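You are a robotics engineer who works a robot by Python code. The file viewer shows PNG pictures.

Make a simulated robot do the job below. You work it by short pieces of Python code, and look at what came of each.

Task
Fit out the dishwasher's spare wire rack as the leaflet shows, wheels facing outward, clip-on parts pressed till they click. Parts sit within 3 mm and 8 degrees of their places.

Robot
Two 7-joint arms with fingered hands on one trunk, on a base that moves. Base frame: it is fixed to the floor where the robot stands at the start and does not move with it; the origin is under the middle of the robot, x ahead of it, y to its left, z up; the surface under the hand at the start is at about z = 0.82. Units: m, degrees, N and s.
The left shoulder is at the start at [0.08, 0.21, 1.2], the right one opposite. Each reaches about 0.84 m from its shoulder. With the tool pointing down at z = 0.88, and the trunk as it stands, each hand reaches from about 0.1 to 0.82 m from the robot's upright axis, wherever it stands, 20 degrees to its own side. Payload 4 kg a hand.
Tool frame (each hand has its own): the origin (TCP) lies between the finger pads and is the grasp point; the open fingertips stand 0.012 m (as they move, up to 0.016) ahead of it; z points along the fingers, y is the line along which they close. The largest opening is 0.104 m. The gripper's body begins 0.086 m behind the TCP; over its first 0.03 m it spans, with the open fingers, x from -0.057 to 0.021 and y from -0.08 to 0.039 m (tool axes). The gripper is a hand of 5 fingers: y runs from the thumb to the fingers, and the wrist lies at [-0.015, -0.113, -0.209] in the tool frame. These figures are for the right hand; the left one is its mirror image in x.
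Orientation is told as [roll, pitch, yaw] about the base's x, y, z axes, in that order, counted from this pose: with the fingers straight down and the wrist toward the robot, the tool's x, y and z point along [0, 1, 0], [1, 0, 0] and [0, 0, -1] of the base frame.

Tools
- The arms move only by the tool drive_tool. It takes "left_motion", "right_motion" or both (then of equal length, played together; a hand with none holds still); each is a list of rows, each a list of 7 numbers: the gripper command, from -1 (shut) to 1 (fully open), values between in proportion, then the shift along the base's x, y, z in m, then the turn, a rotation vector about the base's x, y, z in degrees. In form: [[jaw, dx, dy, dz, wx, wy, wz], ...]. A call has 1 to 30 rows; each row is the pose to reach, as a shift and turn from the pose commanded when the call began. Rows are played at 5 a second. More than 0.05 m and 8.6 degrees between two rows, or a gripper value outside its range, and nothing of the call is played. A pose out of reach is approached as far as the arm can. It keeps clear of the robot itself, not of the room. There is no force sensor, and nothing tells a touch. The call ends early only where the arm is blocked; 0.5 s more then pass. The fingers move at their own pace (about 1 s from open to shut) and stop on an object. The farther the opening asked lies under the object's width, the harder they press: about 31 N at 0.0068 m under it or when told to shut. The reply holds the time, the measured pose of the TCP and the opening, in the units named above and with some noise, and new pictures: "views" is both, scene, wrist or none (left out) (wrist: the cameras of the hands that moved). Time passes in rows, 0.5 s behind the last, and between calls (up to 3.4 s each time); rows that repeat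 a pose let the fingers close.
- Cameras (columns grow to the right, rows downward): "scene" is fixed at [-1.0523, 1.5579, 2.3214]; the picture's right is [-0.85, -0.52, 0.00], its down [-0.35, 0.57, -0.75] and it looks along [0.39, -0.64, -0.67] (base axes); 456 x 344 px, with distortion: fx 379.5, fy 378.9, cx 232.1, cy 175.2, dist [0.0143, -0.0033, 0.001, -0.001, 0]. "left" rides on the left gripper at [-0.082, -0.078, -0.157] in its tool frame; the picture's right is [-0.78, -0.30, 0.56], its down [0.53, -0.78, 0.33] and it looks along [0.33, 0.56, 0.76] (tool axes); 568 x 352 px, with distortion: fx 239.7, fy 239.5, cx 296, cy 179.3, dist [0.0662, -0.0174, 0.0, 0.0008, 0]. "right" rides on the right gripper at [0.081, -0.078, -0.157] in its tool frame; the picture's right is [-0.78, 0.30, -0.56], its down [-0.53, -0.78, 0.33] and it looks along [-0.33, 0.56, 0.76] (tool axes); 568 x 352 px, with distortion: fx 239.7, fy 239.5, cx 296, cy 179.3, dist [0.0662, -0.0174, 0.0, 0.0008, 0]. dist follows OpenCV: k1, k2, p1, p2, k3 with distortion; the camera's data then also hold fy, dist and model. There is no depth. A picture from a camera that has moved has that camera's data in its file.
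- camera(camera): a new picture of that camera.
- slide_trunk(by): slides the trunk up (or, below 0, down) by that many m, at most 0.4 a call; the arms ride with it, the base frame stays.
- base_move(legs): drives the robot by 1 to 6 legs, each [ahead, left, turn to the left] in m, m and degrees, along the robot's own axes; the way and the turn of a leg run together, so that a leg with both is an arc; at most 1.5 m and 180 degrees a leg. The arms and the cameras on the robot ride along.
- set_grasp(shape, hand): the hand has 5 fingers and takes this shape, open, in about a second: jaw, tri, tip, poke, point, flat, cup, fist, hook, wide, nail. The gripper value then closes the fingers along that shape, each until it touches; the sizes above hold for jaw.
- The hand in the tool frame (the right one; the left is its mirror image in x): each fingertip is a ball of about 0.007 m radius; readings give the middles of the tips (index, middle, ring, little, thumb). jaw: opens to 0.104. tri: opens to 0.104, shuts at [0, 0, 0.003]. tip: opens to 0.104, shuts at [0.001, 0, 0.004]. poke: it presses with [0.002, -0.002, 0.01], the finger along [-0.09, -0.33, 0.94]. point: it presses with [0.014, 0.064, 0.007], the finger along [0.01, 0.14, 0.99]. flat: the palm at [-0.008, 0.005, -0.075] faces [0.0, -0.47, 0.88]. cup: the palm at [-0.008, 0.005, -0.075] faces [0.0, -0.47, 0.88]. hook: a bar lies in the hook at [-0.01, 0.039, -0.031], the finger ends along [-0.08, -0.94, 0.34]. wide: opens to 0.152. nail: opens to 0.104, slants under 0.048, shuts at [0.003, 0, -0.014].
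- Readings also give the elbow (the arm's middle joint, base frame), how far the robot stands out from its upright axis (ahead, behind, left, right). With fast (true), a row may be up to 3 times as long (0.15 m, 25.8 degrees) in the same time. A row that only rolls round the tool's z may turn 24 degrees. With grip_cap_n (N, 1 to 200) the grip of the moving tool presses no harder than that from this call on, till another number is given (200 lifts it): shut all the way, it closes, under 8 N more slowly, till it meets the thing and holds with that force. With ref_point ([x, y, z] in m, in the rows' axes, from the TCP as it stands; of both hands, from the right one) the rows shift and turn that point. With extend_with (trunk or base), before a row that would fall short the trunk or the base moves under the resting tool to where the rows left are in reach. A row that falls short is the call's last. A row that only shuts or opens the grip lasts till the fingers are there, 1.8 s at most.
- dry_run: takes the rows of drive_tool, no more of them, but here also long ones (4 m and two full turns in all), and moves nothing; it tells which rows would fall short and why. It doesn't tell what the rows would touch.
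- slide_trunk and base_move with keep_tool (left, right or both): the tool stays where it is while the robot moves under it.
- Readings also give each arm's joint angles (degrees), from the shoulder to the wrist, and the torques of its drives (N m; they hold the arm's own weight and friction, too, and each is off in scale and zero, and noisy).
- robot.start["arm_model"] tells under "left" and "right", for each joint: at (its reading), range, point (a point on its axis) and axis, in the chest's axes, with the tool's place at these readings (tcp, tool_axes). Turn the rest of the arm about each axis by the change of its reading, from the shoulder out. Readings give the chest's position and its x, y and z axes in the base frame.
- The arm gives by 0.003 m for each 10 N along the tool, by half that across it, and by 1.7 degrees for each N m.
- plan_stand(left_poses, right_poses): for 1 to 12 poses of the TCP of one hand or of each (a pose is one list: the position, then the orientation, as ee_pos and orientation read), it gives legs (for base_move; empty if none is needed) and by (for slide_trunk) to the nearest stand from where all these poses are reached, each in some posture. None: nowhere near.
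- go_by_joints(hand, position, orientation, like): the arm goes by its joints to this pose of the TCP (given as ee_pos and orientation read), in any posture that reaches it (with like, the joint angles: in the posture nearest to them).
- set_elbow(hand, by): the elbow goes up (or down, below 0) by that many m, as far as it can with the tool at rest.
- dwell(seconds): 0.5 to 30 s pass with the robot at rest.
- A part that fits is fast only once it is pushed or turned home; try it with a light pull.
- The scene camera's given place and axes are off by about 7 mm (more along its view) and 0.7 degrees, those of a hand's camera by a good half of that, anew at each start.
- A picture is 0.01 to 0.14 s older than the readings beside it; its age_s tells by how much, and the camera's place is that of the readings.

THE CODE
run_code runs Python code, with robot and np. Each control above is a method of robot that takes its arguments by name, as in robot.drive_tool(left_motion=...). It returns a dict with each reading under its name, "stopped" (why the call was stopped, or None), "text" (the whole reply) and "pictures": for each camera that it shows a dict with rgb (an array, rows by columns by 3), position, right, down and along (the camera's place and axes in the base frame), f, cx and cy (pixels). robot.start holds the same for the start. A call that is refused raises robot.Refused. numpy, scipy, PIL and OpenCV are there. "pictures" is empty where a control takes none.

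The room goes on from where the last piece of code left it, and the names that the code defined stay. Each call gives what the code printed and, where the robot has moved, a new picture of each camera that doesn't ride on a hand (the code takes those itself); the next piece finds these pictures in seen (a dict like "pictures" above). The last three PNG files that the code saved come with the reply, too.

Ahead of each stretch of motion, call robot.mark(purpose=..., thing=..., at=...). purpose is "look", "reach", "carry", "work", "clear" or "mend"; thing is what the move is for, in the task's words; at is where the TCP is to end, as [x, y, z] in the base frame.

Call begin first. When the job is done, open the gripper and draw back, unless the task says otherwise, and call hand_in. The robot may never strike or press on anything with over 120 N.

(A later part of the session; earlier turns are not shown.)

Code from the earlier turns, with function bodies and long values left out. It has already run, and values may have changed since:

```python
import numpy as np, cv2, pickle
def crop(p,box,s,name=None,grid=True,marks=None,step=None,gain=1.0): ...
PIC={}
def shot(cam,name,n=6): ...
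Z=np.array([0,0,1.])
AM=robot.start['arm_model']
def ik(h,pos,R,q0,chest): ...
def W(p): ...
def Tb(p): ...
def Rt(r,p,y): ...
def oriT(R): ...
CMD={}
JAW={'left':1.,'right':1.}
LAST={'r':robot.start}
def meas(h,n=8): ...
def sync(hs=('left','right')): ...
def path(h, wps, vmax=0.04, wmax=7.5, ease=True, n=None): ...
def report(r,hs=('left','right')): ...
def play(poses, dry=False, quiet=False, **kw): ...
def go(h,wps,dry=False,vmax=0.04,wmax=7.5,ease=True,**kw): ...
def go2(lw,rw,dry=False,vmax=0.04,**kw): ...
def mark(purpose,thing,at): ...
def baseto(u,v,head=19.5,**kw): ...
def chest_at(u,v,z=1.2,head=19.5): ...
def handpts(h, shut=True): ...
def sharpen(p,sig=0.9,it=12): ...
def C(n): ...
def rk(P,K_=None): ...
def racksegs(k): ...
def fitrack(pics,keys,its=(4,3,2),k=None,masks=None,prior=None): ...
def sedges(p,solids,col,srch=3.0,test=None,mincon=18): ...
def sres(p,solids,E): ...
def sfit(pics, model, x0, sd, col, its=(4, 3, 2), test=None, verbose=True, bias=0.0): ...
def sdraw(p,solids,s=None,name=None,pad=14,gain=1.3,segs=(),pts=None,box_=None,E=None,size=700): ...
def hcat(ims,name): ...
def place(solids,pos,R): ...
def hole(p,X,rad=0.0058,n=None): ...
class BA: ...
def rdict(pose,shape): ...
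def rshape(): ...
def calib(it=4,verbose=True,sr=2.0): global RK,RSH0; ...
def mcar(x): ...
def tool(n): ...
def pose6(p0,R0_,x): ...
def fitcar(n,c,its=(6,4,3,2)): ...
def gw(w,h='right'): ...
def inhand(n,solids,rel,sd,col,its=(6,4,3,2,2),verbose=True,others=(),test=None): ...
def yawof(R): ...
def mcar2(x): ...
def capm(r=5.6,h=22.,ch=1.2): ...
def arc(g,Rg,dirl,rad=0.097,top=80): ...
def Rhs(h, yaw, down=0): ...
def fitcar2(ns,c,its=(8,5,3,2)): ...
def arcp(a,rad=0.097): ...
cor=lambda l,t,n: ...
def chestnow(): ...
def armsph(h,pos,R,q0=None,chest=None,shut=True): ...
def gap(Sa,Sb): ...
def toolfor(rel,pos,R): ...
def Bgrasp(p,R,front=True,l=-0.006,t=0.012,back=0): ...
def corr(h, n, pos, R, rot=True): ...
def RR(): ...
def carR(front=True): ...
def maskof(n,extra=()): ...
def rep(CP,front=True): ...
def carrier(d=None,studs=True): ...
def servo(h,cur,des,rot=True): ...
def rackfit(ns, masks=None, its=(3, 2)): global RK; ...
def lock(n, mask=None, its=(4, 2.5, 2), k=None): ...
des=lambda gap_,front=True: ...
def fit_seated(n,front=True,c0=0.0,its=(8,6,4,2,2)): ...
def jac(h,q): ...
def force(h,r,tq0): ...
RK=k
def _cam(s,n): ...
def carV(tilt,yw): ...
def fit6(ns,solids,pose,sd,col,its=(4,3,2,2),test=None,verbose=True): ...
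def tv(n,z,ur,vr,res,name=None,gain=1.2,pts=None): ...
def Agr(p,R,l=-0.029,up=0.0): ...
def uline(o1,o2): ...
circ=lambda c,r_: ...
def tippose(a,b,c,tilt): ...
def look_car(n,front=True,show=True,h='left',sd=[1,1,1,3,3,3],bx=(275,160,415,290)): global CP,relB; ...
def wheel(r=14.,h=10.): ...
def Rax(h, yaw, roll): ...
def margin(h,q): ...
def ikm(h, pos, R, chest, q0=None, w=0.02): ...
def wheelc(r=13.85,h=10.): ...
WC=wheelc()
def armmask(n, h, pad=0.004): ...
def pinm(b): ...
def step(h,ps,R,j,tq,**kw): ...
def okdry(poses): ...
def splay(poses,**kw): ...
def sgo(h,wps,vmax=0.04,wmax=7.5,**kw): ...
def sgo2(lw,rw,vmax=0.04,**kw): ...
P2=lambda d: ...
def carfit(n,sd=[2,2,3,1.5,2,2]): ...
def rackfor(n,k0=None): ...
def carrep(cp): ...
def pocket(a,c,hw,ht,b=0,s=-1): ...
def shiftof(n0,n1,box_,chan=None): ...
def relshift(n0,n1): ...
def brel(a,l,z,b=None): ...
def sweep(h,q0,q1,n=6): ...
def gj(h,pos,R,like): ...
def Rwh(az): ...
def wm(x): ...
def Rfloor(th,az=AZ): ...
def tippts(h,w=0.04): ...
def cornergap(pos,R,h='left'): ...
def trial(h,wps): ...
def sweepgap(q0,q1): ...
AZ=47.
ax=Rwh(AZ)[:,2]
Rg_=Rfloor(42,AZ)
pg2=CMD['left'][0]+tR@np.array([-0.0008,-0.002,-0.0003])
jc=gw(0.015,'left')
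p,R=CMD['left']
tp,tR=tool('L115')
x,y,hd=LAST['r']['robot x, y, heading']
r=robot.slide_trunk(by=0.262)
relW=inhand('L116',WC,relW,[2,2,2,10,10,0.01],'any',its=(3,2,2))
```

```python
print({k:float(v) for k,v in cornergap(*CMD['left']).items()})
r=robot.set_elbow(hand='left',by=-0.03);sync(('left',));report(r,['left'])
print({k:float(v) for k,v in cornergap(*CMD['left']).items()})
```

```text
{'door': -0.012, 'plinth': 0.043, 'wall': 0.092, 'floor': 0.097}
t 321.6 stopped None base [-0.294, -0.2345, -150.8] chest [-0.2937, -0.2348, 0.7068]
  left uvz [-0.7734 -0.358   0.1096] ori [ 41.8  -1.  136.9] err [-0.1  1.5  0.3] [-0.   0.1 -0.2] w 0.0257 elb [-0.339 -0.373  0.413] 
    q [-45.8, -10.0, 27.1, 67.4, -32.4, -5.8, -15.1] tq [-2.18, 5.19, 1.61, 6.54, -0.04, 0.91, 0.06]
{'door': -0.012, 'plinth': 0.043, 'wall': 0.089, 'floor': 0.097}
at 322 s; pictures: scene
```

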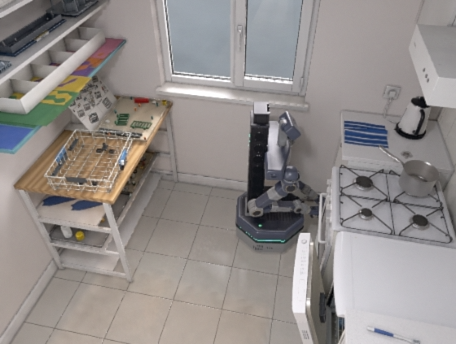

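```python
import inspect
names=[n for n,v in globals().items() if inspect.isfunction(v)]
s=[]
for n in names:
    try:
        s.append(n+str(inspect.signature(globals()[n]))[:110])
    except Exception as e: pass
print('; '.join(s))
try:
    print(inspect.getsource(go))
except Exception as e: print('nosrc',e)
print(LAST.keys())
```

```text
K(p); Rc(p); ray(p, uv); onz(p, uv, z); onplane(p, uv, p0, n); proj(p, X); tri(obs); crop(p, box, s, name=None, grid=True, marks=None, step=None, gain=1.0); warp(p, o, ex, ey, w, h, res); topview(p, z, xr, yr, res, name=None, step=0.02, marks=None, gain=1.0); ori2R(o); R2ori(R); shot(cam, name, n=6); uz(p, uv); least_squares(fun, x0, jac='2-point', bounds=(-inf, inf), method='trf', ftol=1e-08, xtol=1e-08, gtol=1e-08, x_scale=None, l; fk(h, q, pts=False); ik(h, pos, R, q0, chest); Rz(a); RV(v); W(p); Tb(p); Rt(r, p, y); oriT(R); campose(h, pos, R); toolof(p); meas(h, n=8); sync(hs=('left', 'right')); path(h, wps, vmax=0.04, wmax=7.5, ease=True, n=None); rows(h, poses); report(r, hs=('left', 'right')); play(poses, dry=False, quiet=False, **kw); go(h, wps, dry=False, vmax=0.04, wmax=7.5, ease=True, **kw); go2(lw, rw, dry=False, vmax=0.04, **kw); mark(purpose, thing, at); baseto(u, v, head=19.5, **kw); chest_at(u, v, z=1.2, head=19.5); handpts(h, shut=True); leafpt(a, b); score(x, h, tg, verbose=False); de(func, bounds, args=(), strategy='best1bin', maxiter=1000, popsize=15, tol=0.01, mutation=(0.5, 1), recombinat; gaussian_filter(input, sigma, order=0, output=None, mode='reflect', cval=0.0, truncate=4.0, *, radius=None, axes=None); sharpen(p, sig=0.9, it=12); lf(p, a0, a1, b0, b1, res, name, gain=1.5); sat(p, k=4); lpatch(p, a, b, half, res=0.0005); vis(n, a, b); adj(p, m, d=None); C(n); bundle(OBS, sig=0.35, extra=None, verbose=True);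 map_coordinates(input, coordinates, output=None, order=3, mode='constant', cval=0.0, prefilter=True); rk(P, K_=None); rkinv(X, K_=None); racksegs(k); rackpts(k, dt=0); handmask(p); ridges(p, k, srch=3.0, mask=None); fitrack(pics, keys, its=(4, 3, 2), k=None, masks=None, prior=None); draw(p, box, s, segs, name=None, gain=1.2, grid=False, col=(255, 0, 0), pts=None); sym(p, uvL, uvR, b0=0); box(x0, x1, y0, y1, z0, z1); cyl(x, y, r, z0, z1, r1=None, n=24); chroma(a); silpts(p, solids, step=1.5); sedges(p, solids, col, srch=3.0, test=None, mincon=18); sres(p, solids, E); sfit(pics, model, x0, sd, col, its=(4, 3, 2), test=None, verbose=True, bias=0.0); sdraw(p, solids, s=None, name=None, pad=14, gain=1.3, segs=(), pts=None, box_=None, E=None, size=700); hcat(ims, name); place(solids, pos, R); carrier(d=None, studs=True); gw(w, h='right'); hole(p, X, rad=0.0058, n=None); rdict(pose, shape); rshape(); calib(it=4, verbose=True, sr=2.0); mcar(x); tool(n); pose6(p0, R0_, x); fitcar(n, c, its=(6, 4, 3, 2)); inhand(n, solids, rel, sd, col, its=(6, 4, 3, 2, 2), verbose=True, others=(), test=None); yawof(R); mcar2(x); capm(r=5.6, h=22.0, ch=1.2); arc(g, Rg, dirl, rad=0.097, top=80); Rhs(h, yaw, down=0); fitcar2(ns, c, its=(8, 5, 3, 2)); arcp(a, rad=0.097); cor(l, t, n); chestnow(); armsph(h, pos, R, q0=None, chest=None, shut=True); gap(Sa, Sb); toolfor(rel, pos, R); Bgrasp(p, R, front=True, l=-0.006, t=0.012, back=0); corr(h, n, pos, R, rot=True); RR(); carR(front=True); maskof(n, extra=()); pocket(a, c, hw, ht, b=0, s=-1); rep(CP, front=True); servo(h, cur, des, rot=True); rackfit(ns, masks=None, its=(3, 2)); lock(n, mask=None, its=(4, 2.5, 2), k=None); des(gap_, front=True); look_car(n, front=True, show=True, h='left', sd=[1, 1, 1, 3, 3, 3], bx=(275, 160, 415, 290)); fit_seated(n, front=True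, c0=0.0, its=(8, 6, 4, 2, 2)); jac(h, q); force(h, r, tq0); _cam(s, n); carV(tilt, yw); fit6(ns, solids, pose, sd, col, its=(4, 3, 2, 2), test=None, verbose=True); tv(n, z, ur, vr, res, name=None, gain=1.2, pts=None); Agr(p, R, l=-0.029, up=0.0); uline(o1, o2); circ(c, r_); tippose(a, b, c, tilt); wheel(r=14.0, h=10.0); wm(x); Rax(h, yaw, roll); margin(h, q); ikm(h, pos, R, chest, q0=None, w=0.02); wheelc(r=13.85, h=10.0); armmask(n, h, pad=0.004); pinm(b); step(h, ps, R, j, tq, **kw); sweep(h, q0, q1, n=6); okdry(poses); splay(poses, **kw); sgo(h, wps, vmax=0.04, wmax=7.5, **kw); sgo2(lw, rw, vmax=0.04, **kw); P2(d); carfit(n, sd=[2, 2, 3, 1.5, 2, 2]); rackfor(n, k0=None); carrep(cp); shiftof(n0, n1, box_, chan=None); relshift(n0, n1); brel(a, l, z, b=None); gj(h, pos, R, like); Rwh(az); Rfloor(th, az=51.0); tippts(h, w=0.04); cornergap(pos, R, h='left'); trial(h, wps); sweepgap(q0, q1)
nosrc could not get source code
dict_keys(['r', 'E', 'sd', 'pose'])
at 322 s; pictures: none, as the robot has not moved
```

```python
import dis
def brief(f):
    c=f.__code__
    out=[]
    for i in dis.get_instructions(f):
        if i.opname in('RESUME','PUSH_NULL','PRECALL','CACHE','COPY_FREE_VARS','MAKE_CELL','NOP','END_FOR','POP_TOP'): continue
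        a=i.argrepr
        if i.opname.startswith('LOAD'): out.append(a.replace('NULL + ','').replace(' + NULL','').replace('NULL|self + ','.')[:25])
        elif i.opname.startswith('STORE'): out.append('=>'+a+';')
        elif i.opname.startswith('CALL'): out.append('call%s'%(i.arg if i.arg is not None else ''))
        elif i.opname=='BINARY_OP' or i.opname=='COMPARE_OP': out.append(a)
        elif i.opname=='BINARY_SUBSCR': out.append('[]')
        elif i.opname=='RETURN_VALUE': out.append('RET')
        else: out.append(i.opname[:8].lower())
    print(f.__name__,':',' '.join(out)[:1500]);print()
for f in (path,play,go,go2,splay,sgo,okdry,baseto,mark,gj,trial,step,sync,meas,force,gw,shot,C,tool): brief(f)
```

```text
get_iter i swap build_li swap get_iter for_iter =>i; max np linalg norm|self P, i 1 + [] P, i [] - call1 vmax / np degrees|self Rot from_matrix|self Rs, i 1 + [] Rs, i [] T @ call1 magnitude|self call0 call1 wmax / 0.001 call3 list_app jump_bac =>L; =>i; np r_ 0 np cumsum|self L call1 build_tu [] =>S; n pop_jump max 1 int np ceil|self S -1 [] ease to_bool pop_jump S -1 [] 2 bool(>) pop_jump 1.0 jump_for 0 + 1e-06 - call1 call1 call2 =>n; np ones|self n call1 =>w; ease to_bool pop_jump n 3 bool(>) pop_jump 0.5 copy w 0 =>; w -1 =>; np cumsum|self w call1 w sum|self call0 / S -1 [] * =>s, S; -1 [] s -1 =>; Slerp S Rot from_matrix|self Rs call1 call2 =>sl; np array|self P call1 =>P; s get_iter t k swap build_li swap get_iter for_iter =>t; np array|self range 3 call1 get_iter k swap build_li swap get_iter for_iter =>k; np interp|self t, S P None None build_sl k build_tu [] call3 list_app jump_bac swap =>k; call1 sl min t, S -1 [] call2 call1 as_matrix|self call0 float np interp|self t, S J call3 call1 build_tu list_app jump_bac swap =>k; =>t; RET swap swap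 =>w; reraise sw

play : max <code object <genexpr> at make_fun poses values|self call0 get_iter call0 call1 =>n; poses items|self call0 get_iter h v swap build_ma swap get_iter for_iter unpack_s =>h, v; h, v v -1 [] build_li n len v call1 - * + map_add jump_bac =>poses; =>h; =>v; dry to_bool pop_jump max 1 int np ceil|self n 30 / call1 call1 call2 =>k; robot dry_run () build_ma poses items|self call0 get_iter h v swap build_ma swap get_iter for_iter unpack_s =>h, v; h '_motion' + rows h, v None None -1 build_sl [] None None k build_sl [] None None -1 build_sl [] call2 map_add jump_bac swap =>v; =>h; dict_mer call1 =>r; print r 'text' [] call1 r RET range 0 n 30 call3 get_iter for_iter =>i; robot drive_tool () build_ma poses items|self call0 get_iter h v swap build_ma swap get_iter for_iter unpack_s =>h, v; h '_motion' + rows h, v i, i 30 + binary_s call2 map_add jump_bac swap =>v; =>h; dict_mer kw dict_mer call1 =>r; poses items|self call0 get_iter for_iter unpack_s =>h, v; v, i i 30 + binary_s -1 [] =>w, w; 0 [] w 1 [] build_tu CMD h =>; w 2 [] JAW h =>; jump_bac r 'stopped' [] to_bool pop_jump jump_bac print 'STOPPED' r 'text' [] None 600 binary_s call2 jump_for r LAST 'r' =>; quiet to_bool pop_jump report r list poses call1 call2 r RET swap swap =>v; =>h; reraise swap swap =>v; =>h; reraise swap swap =>v; =>h; reraise

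go : play h path h, wps vmax, wmax ease call5 build_ma dry build_tu build_ma kw dict_mer call1 RET

go2 : max len path 'left' lw, vmax call3 call1 len path 'right' rw, vmax call3 call1 call2 =>n; play path 'left' lw, vmax n ('n',) call4 path 'right' rw, vmax n ('n',) call4 ('left', 'right') build_co dry build_tu build_ma kw dict_mer call1 RET

splay : okdry poses call1 play poses build_tu build_ma kw dict_mer call1 RET

sgo : splay h path h, wps vmax, wmax call4 build_ma build_tu build_ma kw dict_mer call1 RET

okdry : max <code object <genexpr> at make_fun poses values|self call0 get_iter call0 call1 =>n, poses; items|self call0 get_iter h v swap build_ma swap get_iter for_iter unpack_s =>h, v; h, v v -1 [] build_li n len v call1 - * + map_add jump_bac =>poses; =>h; =>v; max 1 int np ceil|self n 30 / call1 call1 call2 =>k; robot dry_run () build_ma poses items|self call0 get_iter h v swap build_ma swap get_iter for_iter unpack_s =>h, v; h '_motion' + rows h, v None None -1 build_sl [] None None k build_sl [] None None -1 build_sl [] call2 map_add jump_bac swap =>v; =>h; dict_mer call1 'text' [] =>t; 'every row is in reach' t contains pop_jump RuntimeError t None 700 binary_s call1 raise_va return_c swap swap =>v; =>h; reraise swap swap =>v; =>h; reraise

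baseto : LAST 'r' [] 'robot x, y, heading' [] unpack_s =>x, y; =>hd; W u, v 0 build_li call1 None 2 binary_s np array|self x, y build_li call1 - =>d; np radians|self head, hd - call1 =>dth; np radians|self hd call1 dth 2 / + =>a; np cos|self a call1 np sin|self a call1 =>s, c; abs dth call1 1e-06 bool(<) pop_jump 1 jump_for dth 2 / np sin|self dth 2 / call1 / =>k; float k, c d 0 [] * s, d 1 [] * + * call1 float k, s unary_ne d 0 [] * c, d 1 [] * + * call1 float head, hd - call1 build_li =>leg; robot base_move () 'legs' leg build_li build_ma kw dict_mer call1 =>r; sync call0 report r call1 r RET

mark : robot mark|self purpose, thing at get_iter x swap build_li swap get_iter for_iter =>x; float x call1 list_app jump_bac swap =>x; ('purpose', 'thing', 'at' call3 return_c swap swap =>x; reraise

gj : robot go_by_joints|self h, pos get_iter x swap build_li swap get_iter for_iter =>x; float x call1 list_app jump_bac swap =>x; R2ori R call1 get_iter x swap build_li swap get_iter for_iter =>x; float x call1 list_app jump_bac swap =>x; like get_iter x swap build_li swap get_iter for_iter =>x; float x call1 list_app jump_bac swap =>x; ('hand', 'position', 'ori call4 =>r; sync h build_tu call1 report r, h build_li call2 r RET swap swap =>x; reraise swap swap =>x; reraise swap swap =>x; reraise

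trial : robot dry_run () build_ma h '_motion' + rows h path h, wps call2 call2 build_ma dict_mer call1 'text' [] =>t, t; split|self '\n' call1 0 [] None 150 binary_s RET

step : play h, ps get_iter p swap build_li swap get_iter for_iter =>p, p; R, j build_tu list_app jump_bac swap =>p; build_ma build_tu 'quiet' True build_ma kw dict_mer call1 =>r; meas h 4 call2 =>m; print 'cmd' rkinv ps -1 [] call1 1000.0 * round|self 1 call1 'act' rkinv m 0 [] call1 1000.0 * round|self 1 call1 'F' force h, r tq call3 Rz RK 'yaw' [] call1 @ round|self 1 call1 'w' r, h '_grip_width' + [] r 'left_grip_width' [] r 'stopped' [] call10 r RET swap swap =>p; reraise

sync : hs get_iter for_iter =>h; meas h call1 CMD h =>; jump_bac return_c

meas : range n call1 get_iter i swap build_li swap get_iter for_iter =>i; robot camera|self h ('camera',) call1 'pictures' [] h [] list_app jump_bac =>ps; =>i; ('position', 'right', 'do get_iter k q swap build_ma swap get_iter for_iter =>k, k; np mean|self ps get_iter q swap build_li swap get_iter for_iter =>q, q; k [] list_app jump_bac swap =>q; 0 call2 map_add jump_bac =>p; =>k; =>q; h, p 'cam' =>; toolof p call1 RET swap swap =>i; reraise swap swap =>q; reraise swap swap =>q; =>k; reraise

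force : jac h, r h '_joint angles' + [] call2 =>J; np array|self r, h '_joint torques' + [] call1 np array|self tq0 call1 - =>d; np array|self build_li (1, 1, 1, 1.3, 3, 3, 3) list_ext call1 =>w; Tb np linalg lstsq|self J T w None None build_sl None build_tu [] * d, w * None ('rcond',) call3 0 [] unary_ne call1 round|self 1 call1 RET

gw : float np clip|self w OPEN h [] / 2 * 1 - -1 1 call3 call1 RET

shot : range n call1 get_iter i swap build_li swap get_iter for_iter =>i; robot camera|self cam ('camera',) call1 list_app jump_bac =>ps; =>i; ps get_iter r swap build_li swap get_iter for_iter =>r, r; 'pictures' [] cam [] list_app jump_bac =>pp; =>r; dict pp -1 [] call1 =>p; np mean|self pp get_iter q swap build_li swap get_iter for_iter =>q, q; 'rgb' [] astype|self np float32 call1 list_app jump_bac swap =>q; 0 call2 p 'rgb' =>; ('position', 'right', 'do get_iter for_iter =>k; np mean|self pp get_iter q swap build_li swap get_iter for_iter =>q, q; k [] list_app jump_bac swap =>q; 0 call2 p, k =>; jump_bac cam, p 'cam' =>; ('left_ee_pos', 'left_ori get_iter for_iter =>k; k, ps -1 [] contains pop_jump jump_bac np mean|self ps get_iter r swap build_li swap get_iter for_iter =>r, r; k [] list_app jump_bac swap =>r; 0 call2 p, k =>; jump_bac p PIC name =>; p RET swap swap =>i; reraise swap swap =>r; reraise swap swap =>q; reraise swap swap =>q; reraise swap swap =>r; reraise

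C : isinstance n str call2 to_bool pop_jump PIC n [] jump_for n =>p; adj p MOUNT p 'cam' [] [] isinstance n str call2 to_bool pop_jump DP get|self n call1 call3 RET None call3 RET

tool : isinstance n str call2 to_bool pop_jump PIC n [] jump_for n =>p; toolof adj p np zeros|self 6 call1 isinstance n str call2 to_bool pop_jump DP get|self n call1 call3 call1 RET None call3 call1 RET
at 322 s; pictures: none, as the robot has not moved
```

```python
shot('left','L117');shot('right','R105');shot('scene','S5',n=3)
from PIL import Image
def save(n,name,s=2,gain=1.3):
    a=np.clip(PIC[n]['rgb']*gain,0,255).astype(np.uint8)
    Image.fromarray(a).resize((a.shape[1]*s,a.shape[0]*s),Image.LANCZOS).save(name)
save('L117','a.png');save('R105','b.png');save('S5','c.png',gain=1)
print(CMD['left'][0],Tb(CMD['left'][0]),oriT(CMD['left'][1]),JAW)
print(Tb(meas('left')[0]))
print(cornergap(*CMD['left']))
r=robot.camera(camera='left'); print({k:v for k,v in r.items() if k not in('pictures','text')})
```

```text
[-0.60892373 -0.59698634  0.10932353] [-0.77327491 -0.35948117  0.10932353] [ 41.7  -1.  137.1] {'left': -0.7115384615384615, 'right': -0.23076923076923073}
[-0.77327491 -0.35948117  0.10932353]
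{'door': np.float64(-0.012), 'plinth': np.float64(0.043), 'wall': np.float64(0.089), 'floor': np.float64(0.097)}
{'stopped': None, 'taken': ''}
at 322 s; pictures: a.png, b.png, c.png
```

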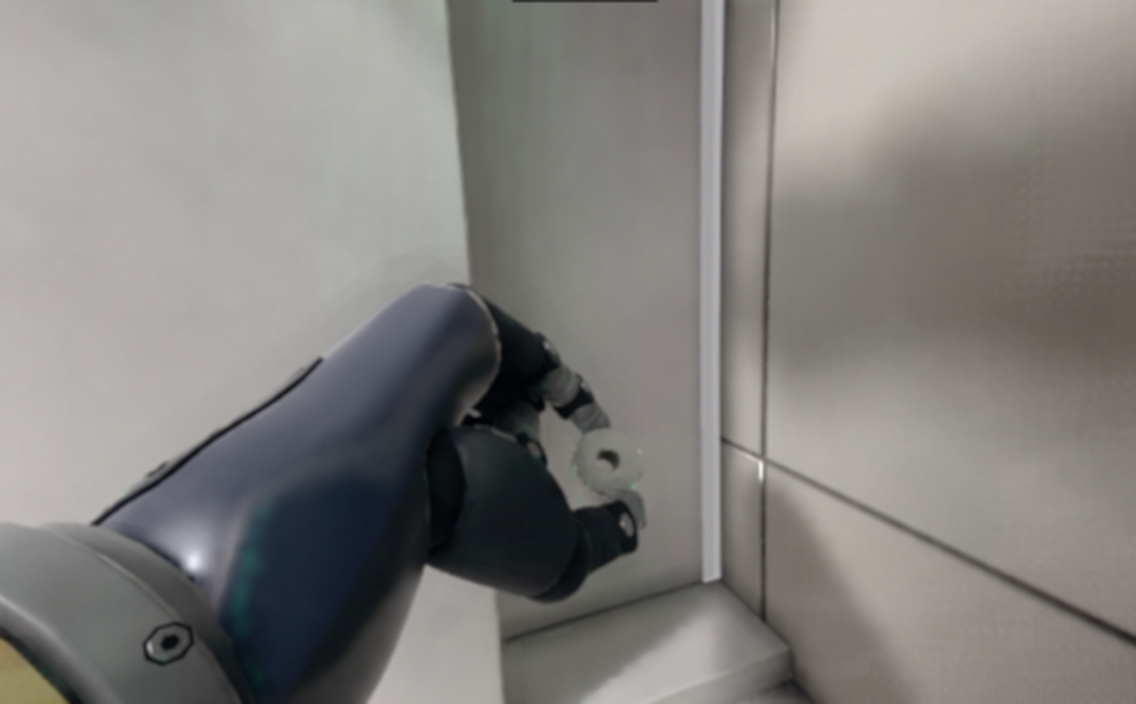

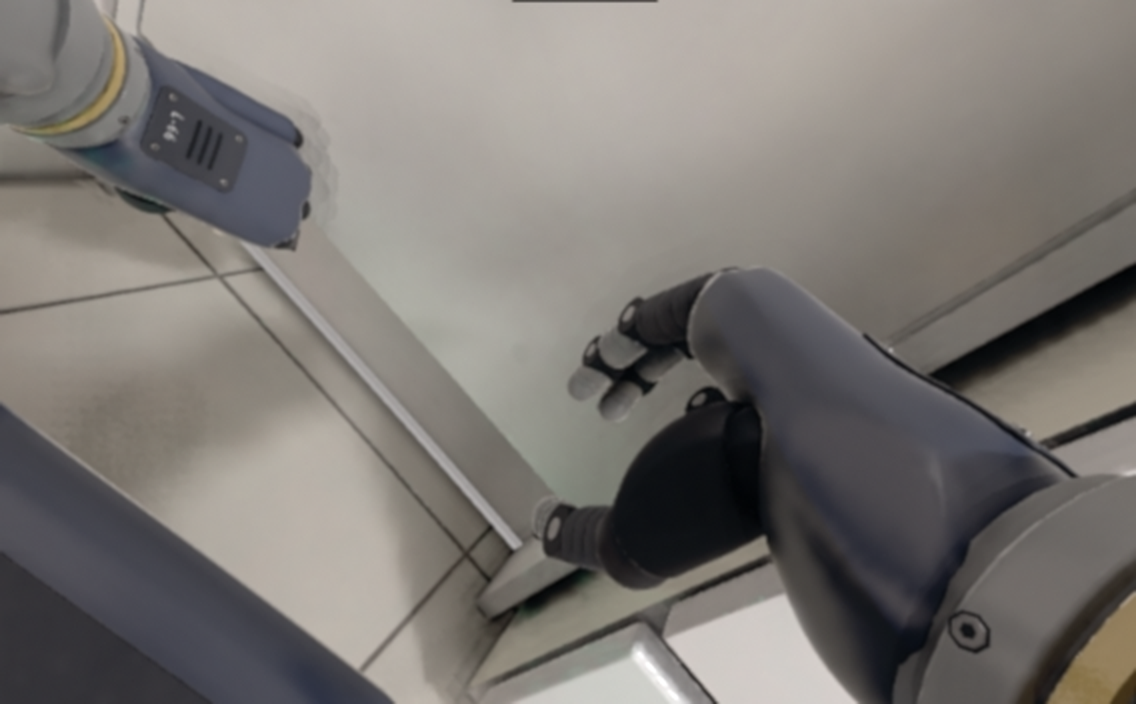

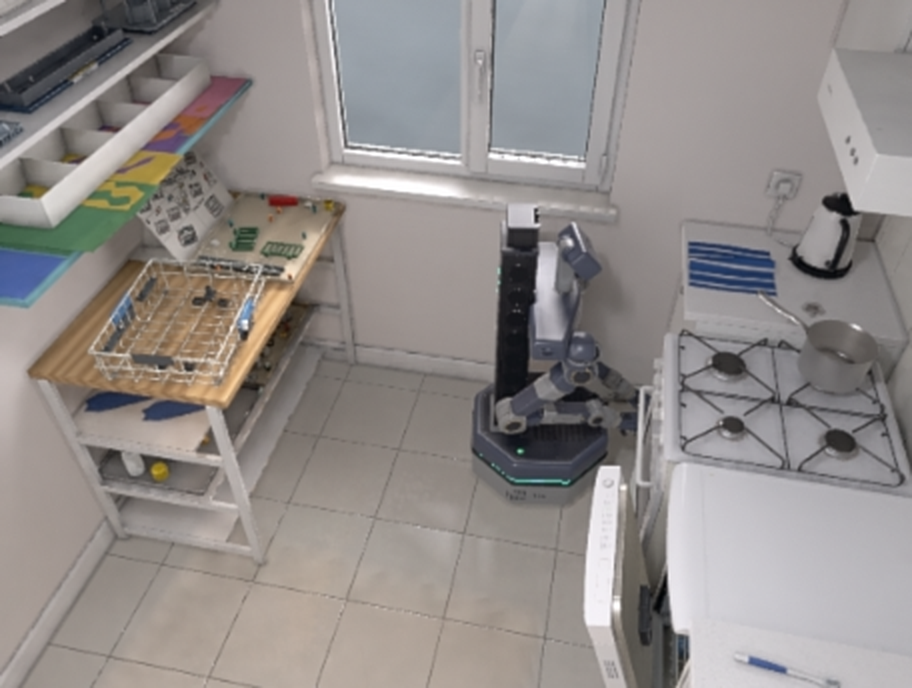

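```python
mark('mend','wheel',W([-0.55,-0.10,0.11]))
r=baseto(-0.13,0.14,head=-150.8)
print(r['stopped'],r['robot x, y, heading'],r['left_grip_width'],r['left_joint angles'],r['left_joint torques'])
print(Tb(CMD['left'][0]),Tb(CMD['right'][0]),r['stands out'])
```

```text
t 323.9 stopped None base [-0.1766, 0.0915, -150.4] chest [-0.1774, 0.0907, 0.7064]
  left uvz [-0.5544 -0.0915  0.1112] ori [ 41.4  -0.9 137.3] err [0.  0.6 2.7] [-0. -0.  0.] w 0.0242 elb [-0.117 -0.107  0.413] 
    q [-46.9, -10.0, 27.8, 67.5, -31.7, -6.3, -15.3] tq [-2.38, 4.14, 1.14, 5.27, -0.03, 0.68, 0.05]
  right uvz [-0.4811  0.1802  0.2769] ori [   0.   -19.7 -155.1] err [-1.1 -1.1 -0.7] [ 0.1 -0.1 -0. ] w 0.0389 elb [-0.053  0.389  0.485] 
    q [-3.8, -39.0, -11.3, 114.9, -5.8, -19.8, -1.7] tq [1.13, -0.53, -1.83, 5.01, -0.2, 0.69, 0.17]
None [-0.1766, 0.0915, -150.4] 0.0242 [-46.9, -10.0, 27.8, 67.5, -31.7, -6.3, -15.3] [-2.38, 4.14, 1.14, 5.27, -0.03, 0.68, 0.05]
[-0.55446772 -0.09205598  0.10854878] [-0.48001152  0.18130236  0.27761218] [0.476, 0.27, 0.317, 0.283]
at 324 s; pictures: scene
```

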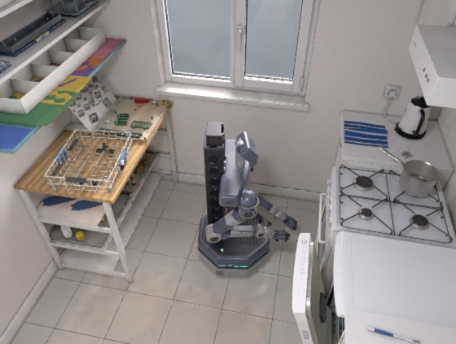

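```python
mark('mend','wheel',W([-0.554,-0.092,0.60]))
r=robot.slide_trunk(by=0.4); print(r['stopped'],r['chest position'],r['left_grip_width'])
if not r['stopped']:
    r=robot.slide_trunk(by=1.2-r['chest position'][2]); print(r['stopped'],r['chest position'],r['left_grip_width'])
LAST['r']=r; sync(); report(r)
shot('left','L118'); save('L118','a.png')
```

```text
None [-0.1775, 0.0896, 1.107] 0.0261
None [-0.1775, 0.0907, 1.1992] 0.0261
t 330.8 stopped None base [-0.1765, 0.0916, -150.4] chest [-0.1775, 0.0907, 1.1992]
  left uvz [-0.5543 -0.0936  0.6023] ori [ 41.4  -0.9 137.3] err [0.9 0.1 0. ] [ 0.1  0.1 -0. ] w 0.0261 elb [-0.118 -0.109  0.906] 
    q [-47.1, -9.9, 28.1, 67.2, -32.0, -6.1, -15.1] tq [-2.39, 3.89, 1.04, 5.62, 0.0, 0.56, 0.03]
  right uvz [-0.4805  0.1813  0.7691] ori [   0.   -19.7 -155.2] err [ 1.  -0.2  0.8] [ 0.1  0.  -0.1] w 0.0389 elb [-0.055  0.391  0.975] 
    q [-3.8, -38.9, -11.4, 114.7, -6.0, -19.8, -1.5] tq [0.56, -1.47, -1.84, 4.86, -0.06, 0.67, 0.16]
at 331 s; pictures: scene, a.png
```

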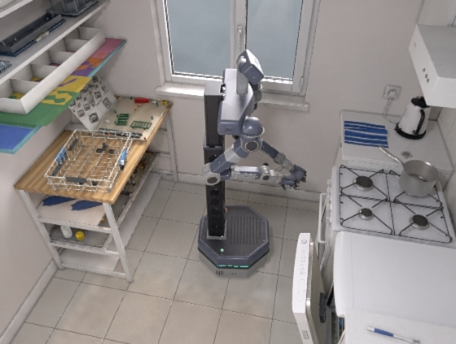

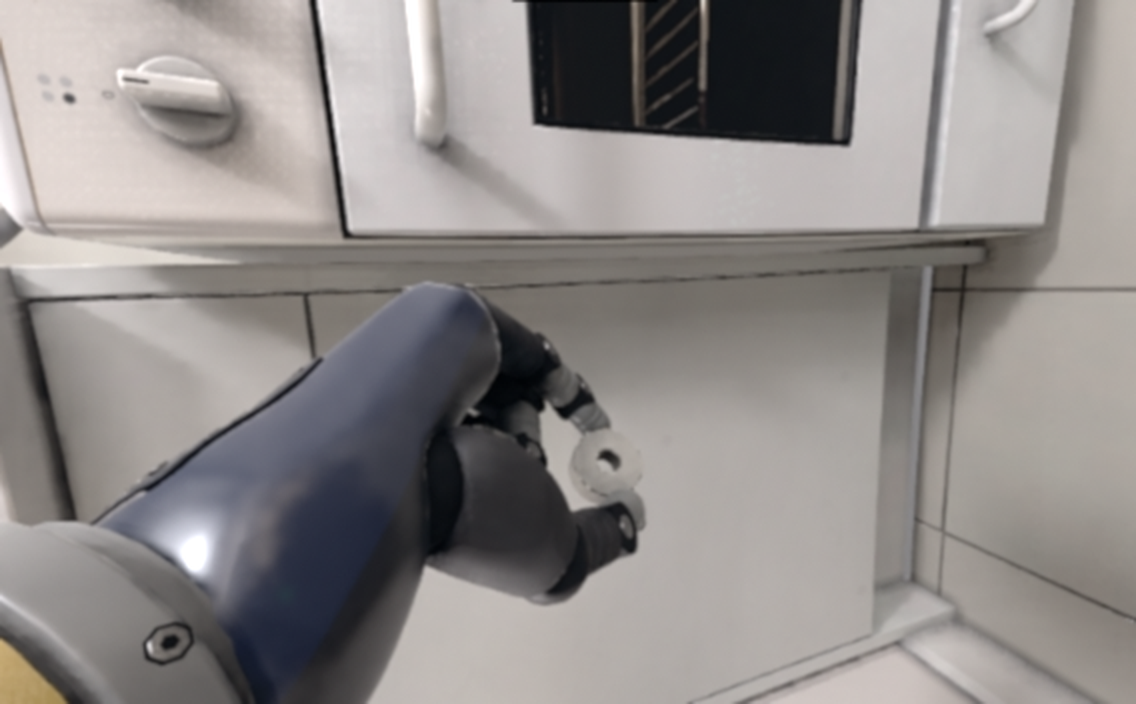

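```python
for f in (ik,ikm,armsph,gap,sweep,chestnow,chest_at,Rfloor,Rax,Rhs,Rt,handpts,inhand,wheelc,hole,rk,rackfor,fitrack,lock): brief(f)
print(RK)
```

```text
_sl 3 4 build_sl build_tu [] - Sb None None None build_sl 3 build_tu [] - =>d; np unravel_index|self d argmin|self call0 d shape call2 unpack_s =>i, j; d min|self call0 round|self 3 call1 int i call1 int j call1 build_tu RET

sweep : np linspace|self 0 1 n call3 get_iter extended for_iter =>t; q0, q1 q0 - t * + =>q; fk h, q True call3 unpack_s =>tcp, R; =>P; ch 1 [] tcp @ ch 0 [] + =>tcp; ch 1 [] R @ =>R, P; ch 1 [] T @ ch 0 [] + =>P; handpts h False call2 =>s, tcp; s None None build_sl None 3 build_sl build_tu [] R T @ + T @ =>S; print round t 1 call2 Tb tcp call1 round|self 3 call1 oriT R call1 'elb' Tb P 3 [] call1 round|self 2 call1 'wr' Tb P 5 [] call1 round|self 2 call1 'minz' S None None build_sl 2 build_tu [] s None None build_sl 3 build_tu [] - min|self call0 round|self 3 call1 'minv' S None None build_sl 1 build_tu [] s None None build_sl 3 build_tu [] - min|self call0 round|self 3 call1 'minu' S None None build_sl 0 build_tu [] s None None build_sl 3 build_tu [] - min|self call0 round|self 3 call1 call13 extended jump_bac return_c

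chestnow : LAST 'r' [] =>r; np array|self r 'chest position' [] call1 np array|self r 'chest axes' [] call1 T build_tu RET

chest_at : W u, v z build_li call1 Rz head call1 build_tu RET

Rfloor : T Rz az call1 @ np array|self build_li (1, 0, 0.0) list_ext call1 @ =>ax; np cross|self Z ax call2 =>y; Z unary_ne np cos|self np radians|self th call1 call1 * ax np sin|self np radians|self th call1 call1 * - =>z; np c_ np cross|self y, z call2 y, z build_tu [] RET

Rax : Rhs h, yaw call2 =>R, h; 'right' bool(==) pop_jump -1 jump_for 1 =>s; RV R None None build_sl 2 build_tu [] roll * s * call1 R @ RET

Rhs : T Rz yaw call1 @ np array|self np cos|self np radians|self down call1 call1 0 np sin|self np radians|self down call1 call1 unary_ne build_li call1 @ =>z; Z z, z Z @ * - =>up, up; np linalg norm|self up call1 /= =>up, h; 'right' bool(==) pop_jump up jump_for up unary_ne =>x; np c_ x np cross|self z, x call2 z build_tu [] RET

Rt : T ori2R r, p y build_li call1 @ RET

handpts : build_li ((0.081, -0.078, -0.157,  list_ext =>s; (0.008, -0.011, -0.028, - get_iter for_iter =>x; shut to_bool pop_jump s, x 0.04 -0.06 0.014 build_tu x 0.035 -0.025 0.012 build_tu x 0.008 0.004 0.009 build_tu build_li += =>s; jump_bac s, x 0.04 -0.06 0.014 build_tu x 0.062 -0.03 0.012 build_tu x 0.06 0.004 0.009 build_tu build_li += =>s; jump_bac s (0.005, -0.04, -0.07, 0.0 0 shut to_bool pop_jump -0.03 jump_for -0.055 -0.035 0.013 build_tu 0 shut to_bool pop_jump -0.008 jump_for -0.06 0.003 0.009 build_tu build_li += =>s; np array|self s call1 =>s; h 'left' bool(==) pop_jump s None None build_sl 0 build_tu copy copy [] -1 *= swap swap =>; s RET

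inhand : tool n call1 unpack_s =>tp, tR; tp, tR rel 0 [] @ + tR, rel 1 [] @ swap =>p0; =>R0_; R0_ p0 solids build_tu <code object m at 0x7fde3 make_fun set_func =>m; sfit n build_tu tuple others call1 + get_iter k swap build_li swap get_iter for_iter =>k; C k call1 list_app jump_bac swap =>k; m np zeros|self 6 call1 sd, col its, verbose test ('its', 'verbose', 'test' call8 =>x, m; x call1 LAST 'pose' [] unpack_s =>p, R; tR T p, tp - @ tR T R @ build_tu RET swap swap =>k; reraise

wheelc : cyl 0 0 r, h unary_ne 2 / h 2 / 36 ('n',) call6 0.001 * build_li RET

hole : n pop_jump Z jump_for n =>n; np cross|self n abs n U @ call1 0.8 bool(<) pop_jump U jump_for V call2 =>ex, ex; np linalg norm|self ex call1 /= =>ex; np cross|self n, ex call2 =>ey; np array|self X call1 =>X; range 4 call1 get_iter extended for_iter =>it; proj p, X call2 =>uv; 6 uv 0 [] swap copy bool(<) pop_jump 561 bool(<) pop_jump jump_for return_c 6 uv 1 [] swap copy bool(<) pop_jump 345 bool(<) pop_jump return_c return_c rad 1.3 * =>h; warp p, X ex, h * - ey, h * - ex, ey 2 h * 2 h * h 30 / call7 astype|self float call1 mean|self 2 call1 =>g; np mgrid None g shape 0 [] build_sl None g shape 1 [] build_sl build_tu [] unpack_s =>yy, xx; xx 0.5 + h * 30 / h - =>xx, yy; 0.5 + h * 30 / h - =>yy; np hypot|self xx, yy call2 =>r; np median|self g, r rad 0.9 * > r, rad 1.15 * < & [] call1 =>hi; np percentile|self g, r rad < [] 5 call2 =>lo; hi, lo - 15 bool(<) pop_jump return_c np clip|self hi, g - hi, lo - / 2.5 * 0.5 - 0 1 call3 r, rad < * =>w, X; ex, w xx * sum|self call0 * w sum|self call0 / + ey, w yy * sum|self call0 * w sum|self call0 / + =>X; extended jump_bac tuple proj p, X call2 call1 RET

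rk : K_ copy to_bool pop_jump RK =>K_; np array|self P float call2 Rz K_ 'yaw' [] call1 T @ np array|self K_ 'u' [] K_ 'v' [] K_ 'z' [] build_li call1 + T T @ RET

rackfor : PIC n [] 'cam' [] 'left' bool(==) pop_jump DP 'L60' [] copy|self call0 jump_for DP 'R48' [] copy|self call0 DP n =>; 0 None import_n =>io; 0 None import_n =>contextlib; contextlib redirect_stdout|self io StringIO|self call0 call1 before_w maskof n call1 =>m; 1 m 90 None build_sl 380 None build_sl build_tu =>; None =>best; k0 to_bool pop_jump k0 build_li jump_for dict RK 0.677 0.305 3.85 ('u', 'v', 'yaw') call4 dict RK 0.678 0.308 5.5 ('u', 'v', 'yaw') call4 RK build_li get_iter for_iter =>kk; fitrack C n call1 build_li build_li ('u', 'v', 'yaw') list_ext (5, 3, 2) kk, m build_li call5 =>k; ridges C n call1 k 1.0 m call4 =>r; best pop_jump len r call1 best 0 [] bool(>) pop_jump jump_bac len r call1 k build_tu =>best; jump_bac lock n, m best 1 [] ('k',) call3 None None None call2 best 1 [] RET push_exc with_exc to_bool pop_jump reraise pop_exce best 1 [] RET copy pop_exce reraise

fitrack : dict k copy to_bool pop_jump RK call1 =>k; its get_iter for_iter =>sr; enumerate pics call1 get_iter i p swap build_li swap get_iter for_iter unpack_s =>i, p; ridges p k sr, masks pop_jump None jump_for masks, i [] call4 list_app jump_bac swap =>p; =>i; =>R_; np array|self keys get_iter a swap build_li swap get_iter for_iter =>a; k a [] list_app jump_bac swap =>a; call1 =>x0; np array|self keys get_iter a swap build_li swap get_iter for_iter =>a, a; 'yaw' bool(==) pop_jump 1 jump_for 0.001 list_app jump_bac swap =>a; call1 =>sc; R_ k keys pics sc x0 build_tu <code object f at 0x55a0a make_fun set_func =>f; least_squares f np zeros|self len keys call1 call1 'cauchy' 0.5 ('loss', 'f_scale') call4 =>s; k update|self zip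 keys map float x0 s x sc * + call2 call2 call1 jump_bac print 'n' R_ get_iter r swap build_li swap get_iter for_iter =>r; len r call1 list_app jump_bac swap =>r; 'med' np median|self np abs|self s fun call1 call1 round|self 3 call1 keys get_iter a swap build_ma swap get_iter for_iter =>a, a; round k a [] 4 call2 map_add jump_bac swap =>a; call5 k RET swap swap =>p; =>i; reraise swap swap =>a; reraise swap swap =>a; reraise swap swap =>r; reraise swap swap =>a; reraise

lock : k copy to_bool pop_jump RK =>k; DP get|self n np zeros|self 6 call1 call2 copy|self call0 =>d; MOUNT PIC n [] 'cam' [] [] =>m; rackpts k call1 =>X; its get_iter for_iter =>sr; ridges adj PIC n [] m d call3 k, sr mask call4 =>r; r None None build_sl 0 build_tu [] astype|self int call1 =>ii; 0.3 max 1 np sqrt|self len r call1 80 / call1 call2 * =>sg; X ii m n r sg build_tu <code object f at 0x55a0a make_fun set_func =>f; least_squares f, d call2 =>s, s; x =>d; jump_bac d DP n =>; print 'lock' n len r call1 'med' np median|self np abs|self s fun None -6 binary_s sg * call1 call1 round|self 2 call1 d None 3 binary_s T @ round|self 1 call1 d 3 None binary_s round|self 2 call1 call7 return_c

{'u': 0.6846886766989535, 'v': 0.3106235670592868, 'z': np.float64(0.8204125969646323), 'yaw': 7.179231954877299, 'pa': np.float64(0.0751612886420104), 'pb': np.float64(0.03992637904219625), 'z1': 0.009085207495969392, 'z2': np.float64(0.005345805147070221), 'A': np.float64(0.1764949821890699), 'B': np.float64(0.21804942021989154), 'H': np.float64(0.11179589295551888), 'A2': np.float64(0.17623924222416887), 'B2': np.float64(0.21782713788566302), 'H2': np.float64(0.05968478335596979), 'Av': np.float64(0.1736817782418502), 'Bv': np.float64(0.21492797100663294), 'at': np.float64(-0.12869386055721702), 'hT': 0.094, 'hS':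 0.064}
at 331 s; pictures: none, as the robot has not moved
```

```python
for f in (ik,ikm,armsph): brief(f)
print(relW, WC if not isinstance(WC,list) else [np.shape(w) for w in WC])
crop(sharpen(C('L118')),(275,200,335,265),12,'a.png',grid=False,gain=1.2)
```

```text
ik : chest unpack_s =>cp, cR; cR T np array|self pos call1 cp - @ =>p; cR T R @ =>Rl; np array|self AM h [] 'range' [] call1 =>rg; np clip|self np array|self q0 float call2 rg None None build_sl 0 build_tu [] 0.001 + rg None None build_sl 1 build_tu [] 0.001 - call3 =>q0; Rl h p q0 build_tu <code object f at 0x7fde4 make_fun set_func =>f; least_squares f q0 rg None None build_sl 0 build_tu [] rg None None build_sl 1 build_tu [] build_tu 60 ('bounds', 'max_nfev') call4 =>s; fk h s x True call3 unpack_s =>t, r; =>P; s x np linalg norm|self s fun None 6 binary_s call1 P, cR T @ cp + build_tu RET

ikm : np array|self AM h [] 'range' [] call1 =>rg, rg; mean|self 1 call1 =>mid; rg None None build_sl 1 build_tu [] rg None None build_sl 0 build_tu [] - 2 / =>hw; chest unpack_s =>cp, cR; cR T np array|self pos call1 cp - @ =>p; cR T R @ =>Rl; Rl h hw mid p build_tu <code object f at 0x7fde3 make_fun set_func =>f; np clip|self np array|self q0 pop_jump LAST 'r' [] h '_joint angles' + [] jump_for q0 float call2 rg None None build_sl 0 build_tu [] 1 + rg None None build_sl 1 build_tu [] 1 - call3 =>q0; least_squares f, q0 rg None None build_sl 0 build_tu [] rg None None build_sl 1 build_tu [] build_tu 40 ('bounds', 'max_nfev') call4 =>s; fk h s x True call3 unpack_s =>t, r; =>P; s x np linalg norm|self s fun None 6 binary_s call1 P, cR T @ cp + build_tu RET

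armsph : ik h, pos R, q0 pop_jump LAST 'r' [] h '_joint angles' + [] jump_for q0 chest copy to_bool pop_jump chestnow call0 call5 unpack_s =>q, e; =>P; handpts h, shut call2 =>s; np c_ pos, s None None build_sl None 3 build_sl build_tu [] R T @ + s None None build_sl 3 build_tu [] build_tu [] =>S; np linspace|self 0 1 6 call3 get_iter t swap build_li swap get_iter for_iter =>t; np r_ P 3 [] P 5 [] P 3 [] - t * + 0.05 build_tu [] list_app jump_bac swap =>t; np linspace|self 0.4 0.9 3 call3 get_iter t swap build_li swap get_iter for_iter =>t; np r_ P 1 [] P 3 [] P 1 [] - t * + 0.055 build_tu [] list_app jump_bac swap =>t; + =>arm; q, e P np r_ S, arm build_tu [] build_tu RET swap swap =>t; reraise swap swap =>t; reraise

(array([ 0.00102212, -0.00013299,  0.00364859]), array([[-0.15630668,  0.65652217, -0.73793419],
       [ 0.97740679, -0.00481209, -0.21131214],
       [-0.14228211, -0.75429138, -0.64093706]])) [(72, 3)]
at 331 s; pictures: a.png
```

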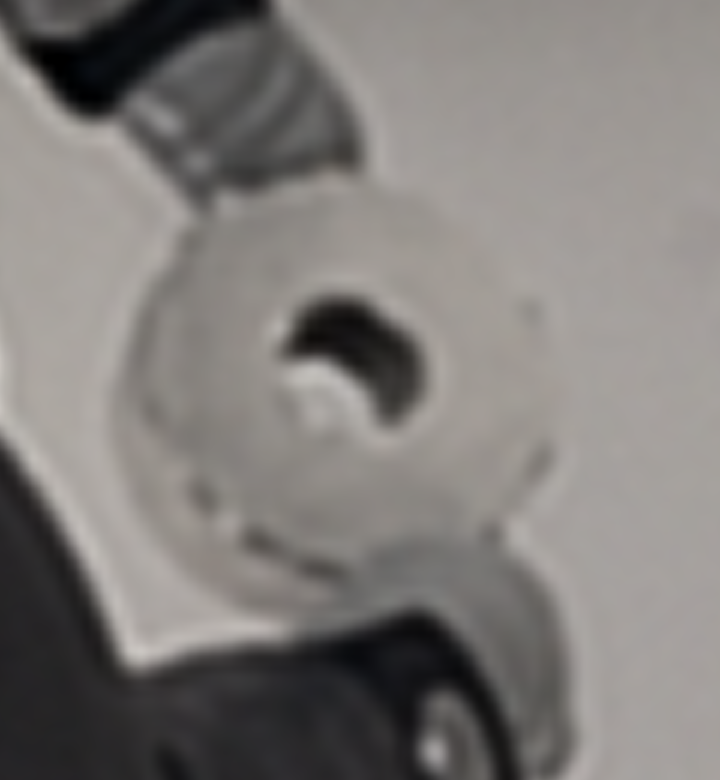

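```python
A_,B_=RR()[:,0],RR()[:,1]
RL=Rfloor(44,180+RK['yaw'])
print(oriT(RL), RR().T@RL@np.array([-0.717,0.034,-0.697]))
chF=chest_at(-0.02,0.20)
pL=rk([-0.250,-0.040,0.100])
for q0 in ([31,77,-83,80,0,0,0],[60,50,-60,80,0,0,0]):
    q,e,P=ikm('left',pL,RL,chF,q0); print(q.round(0),round(e,4),Tb(P[3]).round(2),Tb(P[5]).round(2))
qL=q
# right waiting pose: above/right of the pin, vertical tool
for yw in (7,):
    RRt=Rt(0,0,yw)
    for p in (rk([-0.23,-0.20,0.17]),rk([-0.188,-0.04,0.100])):
        q,e,P=ikm('right',p,RRt,chF,[-31,77,83,80,0,0,0]); print('R',Tb(p).round(3),q.round(0),round(e,4),Tb(P[3]).round(2),Tb(P[5]).round(2))
print(AM['left']['range'],AM['right']['range'])
for s in racksegs(RK)[:60]:
    s=np.array(s)
    if abs(s[0][0]+0.175)<0.01 and abs(s[1][0]+0.175)<0.01: print((s*1e3).round(0).tolist())
```

```text
[ 44.    0.  -82.8] [-0.99994352 -0.034       0.00330979]
[ 55.  32. -89. 118.  26. -60. -47.] 0.0379 [0.13 0.55 0.95] [0.29 0.34 1.08]
[ 51.  18. -77. 118.  24. -65. -62.] 0.0241 [0.1  0.49 0.91] [0.29 0.34 1.08]
R [0.481 0.083 0.99 ] [-65.  80.  83. 108. -55. -75. -49.] 0.0038 [0.16 0.26 1.14] [0.37 0.05 1.2 ]
R [0.503 0.247 0.92 ] [-74.  58.  69.  86. -51. -69.  -7.] 0.0087 [0.11 0.24 1.04] [0.39 0.22 1.13]
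[[-107.0, 107.0], [-66.0, 124.0], [-147.0, 147.0], [2.0, 147.0], [-164.0, 164.0], [-115.0, 115.0], [-172.0, 172.0]] [[-107.0, 107.0], [-66.0, 124.0], [-147.0, 147.0], [2.0, 147.0], [-164.0, 164.0], [-115.0, 115.0], [-172.0, 172.0]]
[[-174.0, -200.0, 28.0], [-174.0, -200.0, 104.0]]
[[-174.0, -160.0, 28.0], [-174.0, -160.0, 104.0]]
[[-174.0, -120.0, 28.0], [-174.0, -120.0, 104.0]]
[[-174.0, -80.0, 28.0], [-174.0, -80.0, 104.0]]
[[-174.0, -40.0, 28.0], [-174.0, -40.0, 104.0]]
[[-174.0, 0.0, 28.0], [-174.0, 0.0, 104.0]]
[[-174.0, 40.0, 28.0], [-174.0, 40.0, 104.0]]
[[-174.0, 80.0, 28.0], [-174.0, 80.0, 104.0]]
[[-174.0, 120.0, 28.0], [-174.0, 120.0, 104.0]]
[[-174.0, 160.0, 28.0], [-174.0, 160.0, 104.0]]
[[-174.0, 200.0, 28.0], [-174.0, 200.0, 104.0]]
[[-176.0, -205.0, 112.0], [-176.0, 205.0, 112.0]]
[[-176.0, -205.0, 60.0], [-176.0, 205.0, 60.0]]
at 331 s; pictures: none, as the robot has not moved
```

```python
ch=chest_at(-0.12,0.20)
r=LAST['r']; ql=np.array(r['left_joint angles']); qr=np.array(r['right_joint angles'])
pL0=rk([-0.33,-0.02,0.13])
q,e,P=ikm('left',pL0,RL,ch,[51,18,-77,118,24,-65,-62],w=0.004); qL0=q; print(q.round(0),round(e,4),Tb(P[3]).round(2),Tb(P[5]).round(2))
q,e,P=ikm('left',pL,RL,ch,qL0,w=0.004); print(q.round(0),round(e,4),Tb(P[3]).round(2),Tb(P[5]).round(2))
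sweep('left',ql,qL0,7)
pR0=rk([-0.30,-0.22,0.15]); RR0=Rt(0,0,7)
q,e,P=ikm('right',pR0,RR0,ch,[-65,60,80,100,-50,-70,-30],w=0.004); qR0=q; print(q.round(0),round(e,4),Tb(P[3]).round(2),Tb(P[5]).round(2))
sweep('right',qr,qR0,7)
```

```text
[ 46.  31. -74. 117.  31. -67. -53.] 0.0043 [0.05 0.53 0.94] [0.21 0.35 1.11]
[ 34.  37. -65.  98.  36. -56. -58.] 0.001 [0.09 0.52 0.96] [0.29 0.34 1.08]
0.0 [0.331 0.36  0.604] [ 41.6  -0.8 -52.8] elb [-0.1   0.45  0.91] wr [0.16 0.38 0.77] minz 0.588 minv 0.284 minu 0.104
0.2 [0.378 0.297 0.676] [ 38.5  -8.2 -49. ] elb [-0.08  0.42  0.9 ] wr [0.2  0.32 0.83] minz 0.657 minv 0.225 minu 0.144
0.3 [0.423 0.258 0.765] [ 36.7 -14.5 -48.8] elb [-0.04  0.41  0.9 ] wr [0.24 0.3  0.91] minz 0.739 minv 0.188 minu 0.182
0.5 [0.448 0.238 0.854] [ 37.6 -18.4 -52.9] elb [-0.01  0.42  0.9 ] wr [0.26 0.3  0.98] minz 0.824 minv 0.169 minu 0.203
0.7 [0.446 0.231 0.924] [ 41.1 -17.9 -61.3] elb [0.03 0.44 0.91] wr [0.26 0.31 1.05] minz 0.894 minv 0.159 minu 0.204
0.8 [0.416 0.234 0.958] [ 44.6 -11.5 -71.8] elb [0.05 0.48 0.92] wr [0.24 0.33 1.09] minz 0.935 minv 0.159 minu 0.187
1.0 [0.36 0.25 0.95] [ 44.   -0.  -82.8] elb [0.05 0.53 0.94] wr [0.21 0.35 1.11] minz 0.933 minv 0.173 minu 0.156
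[-57.  77.  84. 101. -50. -75. -52.] 0.0039 [0.1  0.24 1.13] [0.3  0.03 1.18]
0.0 [0.21  0.103 0.77 ] [  0.1 -19.9  14.9] elb [-0.25 -0.03  0.98] wr [0.04 0.04 0.93] minz 0.738 minv -0.012 minu -0.013
0.2 [0.333 0.009 0.827] [-26.  -23.5  23.2] elb [-0.16 -0.04  0.92] wr [0.14 0.01 0.96] minz 0.791 minv -0.046 minu 0.081
0.3 [ 0.421 -0.062  0.923] [-41.9 -26.1  21.5] elb [-0.06 -0.01  0.9 ] wr [ 0.21 -0.01  1.02] minz 0.886 minv -0.093 minu 0.156
0.5 [ 0.457 -0.11   1.003] [-44.2 -27.9  12. ] elb [0.02 0.04 0.91] wr [ 0.26 -0.01  1.09] minz 0.964 minv -0.145 minu 0.203
0.7 [ 0.461 -0.12   1.027] [-34.4 -24.1   0.6] elb [0.09 0.11 0.96] wr [ 0.28 -0.02  1.15] minz 0.991 minv -0.168 minu 0.228
0.8 [ 0.449 -0.069  1.001] [-18.9 -13.   -3.1] elb [0.11 0.19 1.03] wr [ 0.3  -0.01  1.17] minz 0.976 minv -0.125 minu 0.241
1.0 [0.415 0.055 0.97 ] [-0. -0.  7.] elb [0.1  0.24 1.13] wr [0.3  0.03 1.18] minz 0.957 minv -0.029 minu 0.249
at 331 s; pictures: none, as the robot has not moved
```

```python
mark('carry','wheel',pL0)
r=baseto(-0.22,0.19,head=19.5)
print(r['stopped'],r['left_grip_width'])
x,y,hd=r['robot x, y, heading']; print(Tb([x,y,0]).round(3),hd)
```

```text
t 338.0 stopped None base [-0.2707, 0.1056, 17.7] chest [-0.2704, 0.1078, 1.1999]
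  left uvz [0.2378 0.3365 0.6033] ori [ 41.4  -0.8 -54.9] err [ 0.  -1.4  1.2] [ 0.   0.1 -0.2] w 0.0264 elb [-0.185  0.447  0.909] 
    q [-47.2, -9.9, 28.1, 67.4, -31.8, -6.2, -15.1] tq [-1.65, 4.67, 0.83, 5.37, -0.14, 0.67, 0.08]
  right uvz [0.1095 0.084  0.7693] ori [  0.  -19.8  12.9] err [ 0.4 -0.4  0.1] [-0.1 -0.   0. ] w 0.0389 elb [-0.351 -0.03   0.978] 
    q [-3.8, -38.9, -11.4, 114.8, -6.0, -19.8, -1.5] tq [0.66, -1.1, -1.66, 4.48, -0.05, 0.73, 0.19]
None 0.0264
[-0.22  0.19  0.  ] 17.7
at 338 s; pictures: scene
```

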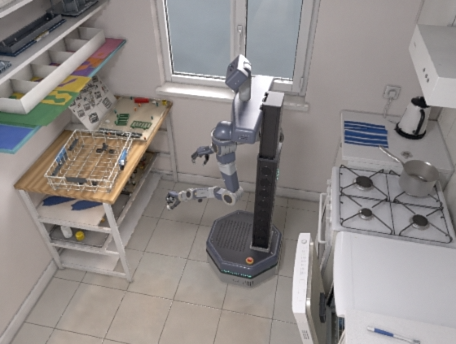

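```python
chF=chest_at(-0.12,0.20); cn=chestnow()
def rel2now(p,R): return cn[0]+cn[1]@chF[1].T@(p-chF[0]), cn[1]@chF[1].T@R
p,R=rel2now(pL0,RL); print(Tb(p))
mark('carry','wheel',p)
r=gj('left',p,R,qL0); print(r['stopped'])
if not r['stopped']:
    p,R=rel2now(pR0,RR0)
    mark('reach','wheel',p)
    r=gj('right',p,R,qR0); print(r['stopped'])
shot('left','L119');shot('right','R106')
save('L119','a.png');save('R106','b.png')
```

```text
[0.26209563 0.22440748 0.94986594]
t 341.8 stopped None base [-0.2707, 0.1057, 17.7] chest [-0.2706, 0.1082, 1.2011]
  left uvz [0.2627 0.2244 0.9507] ori [ 43.8   0.  -84.8] err [ 0.2 -0.6  1.7] [ 0.1 -0.  -0.2] w 0.0243 elb [-0.032  0.528  0.947] 
    q [47.5, 33.3, -76.8, 117.9, 30.9, -65.7, -50.1] tq [-1.9, 7.57, 3.43, 3.87, -0.08, 0.81, 0.05]
None
t 346.4 stopped None base [-0.2707, 0.1057, 17.7] chest [-0.2691, 0.1093, 1.2007]
  right uvz [0.3102 0.0279 0.9698] ori [-0.1  0.2  4.9] err [-0.5 -2.1  0.2] [-0.1  0.1  0.1] w 0.0389 elb [0.002 0.232 1.131] 
    q [-56.9, 76.6, 83.5, 102.3, -49.5, -75.4, -52.1] tq [0.86, 12.79, -7.35, 0.85, 0.64, 0.16, 0.25]
None
at 346 s; pictures: scene, a.png, b.png
```

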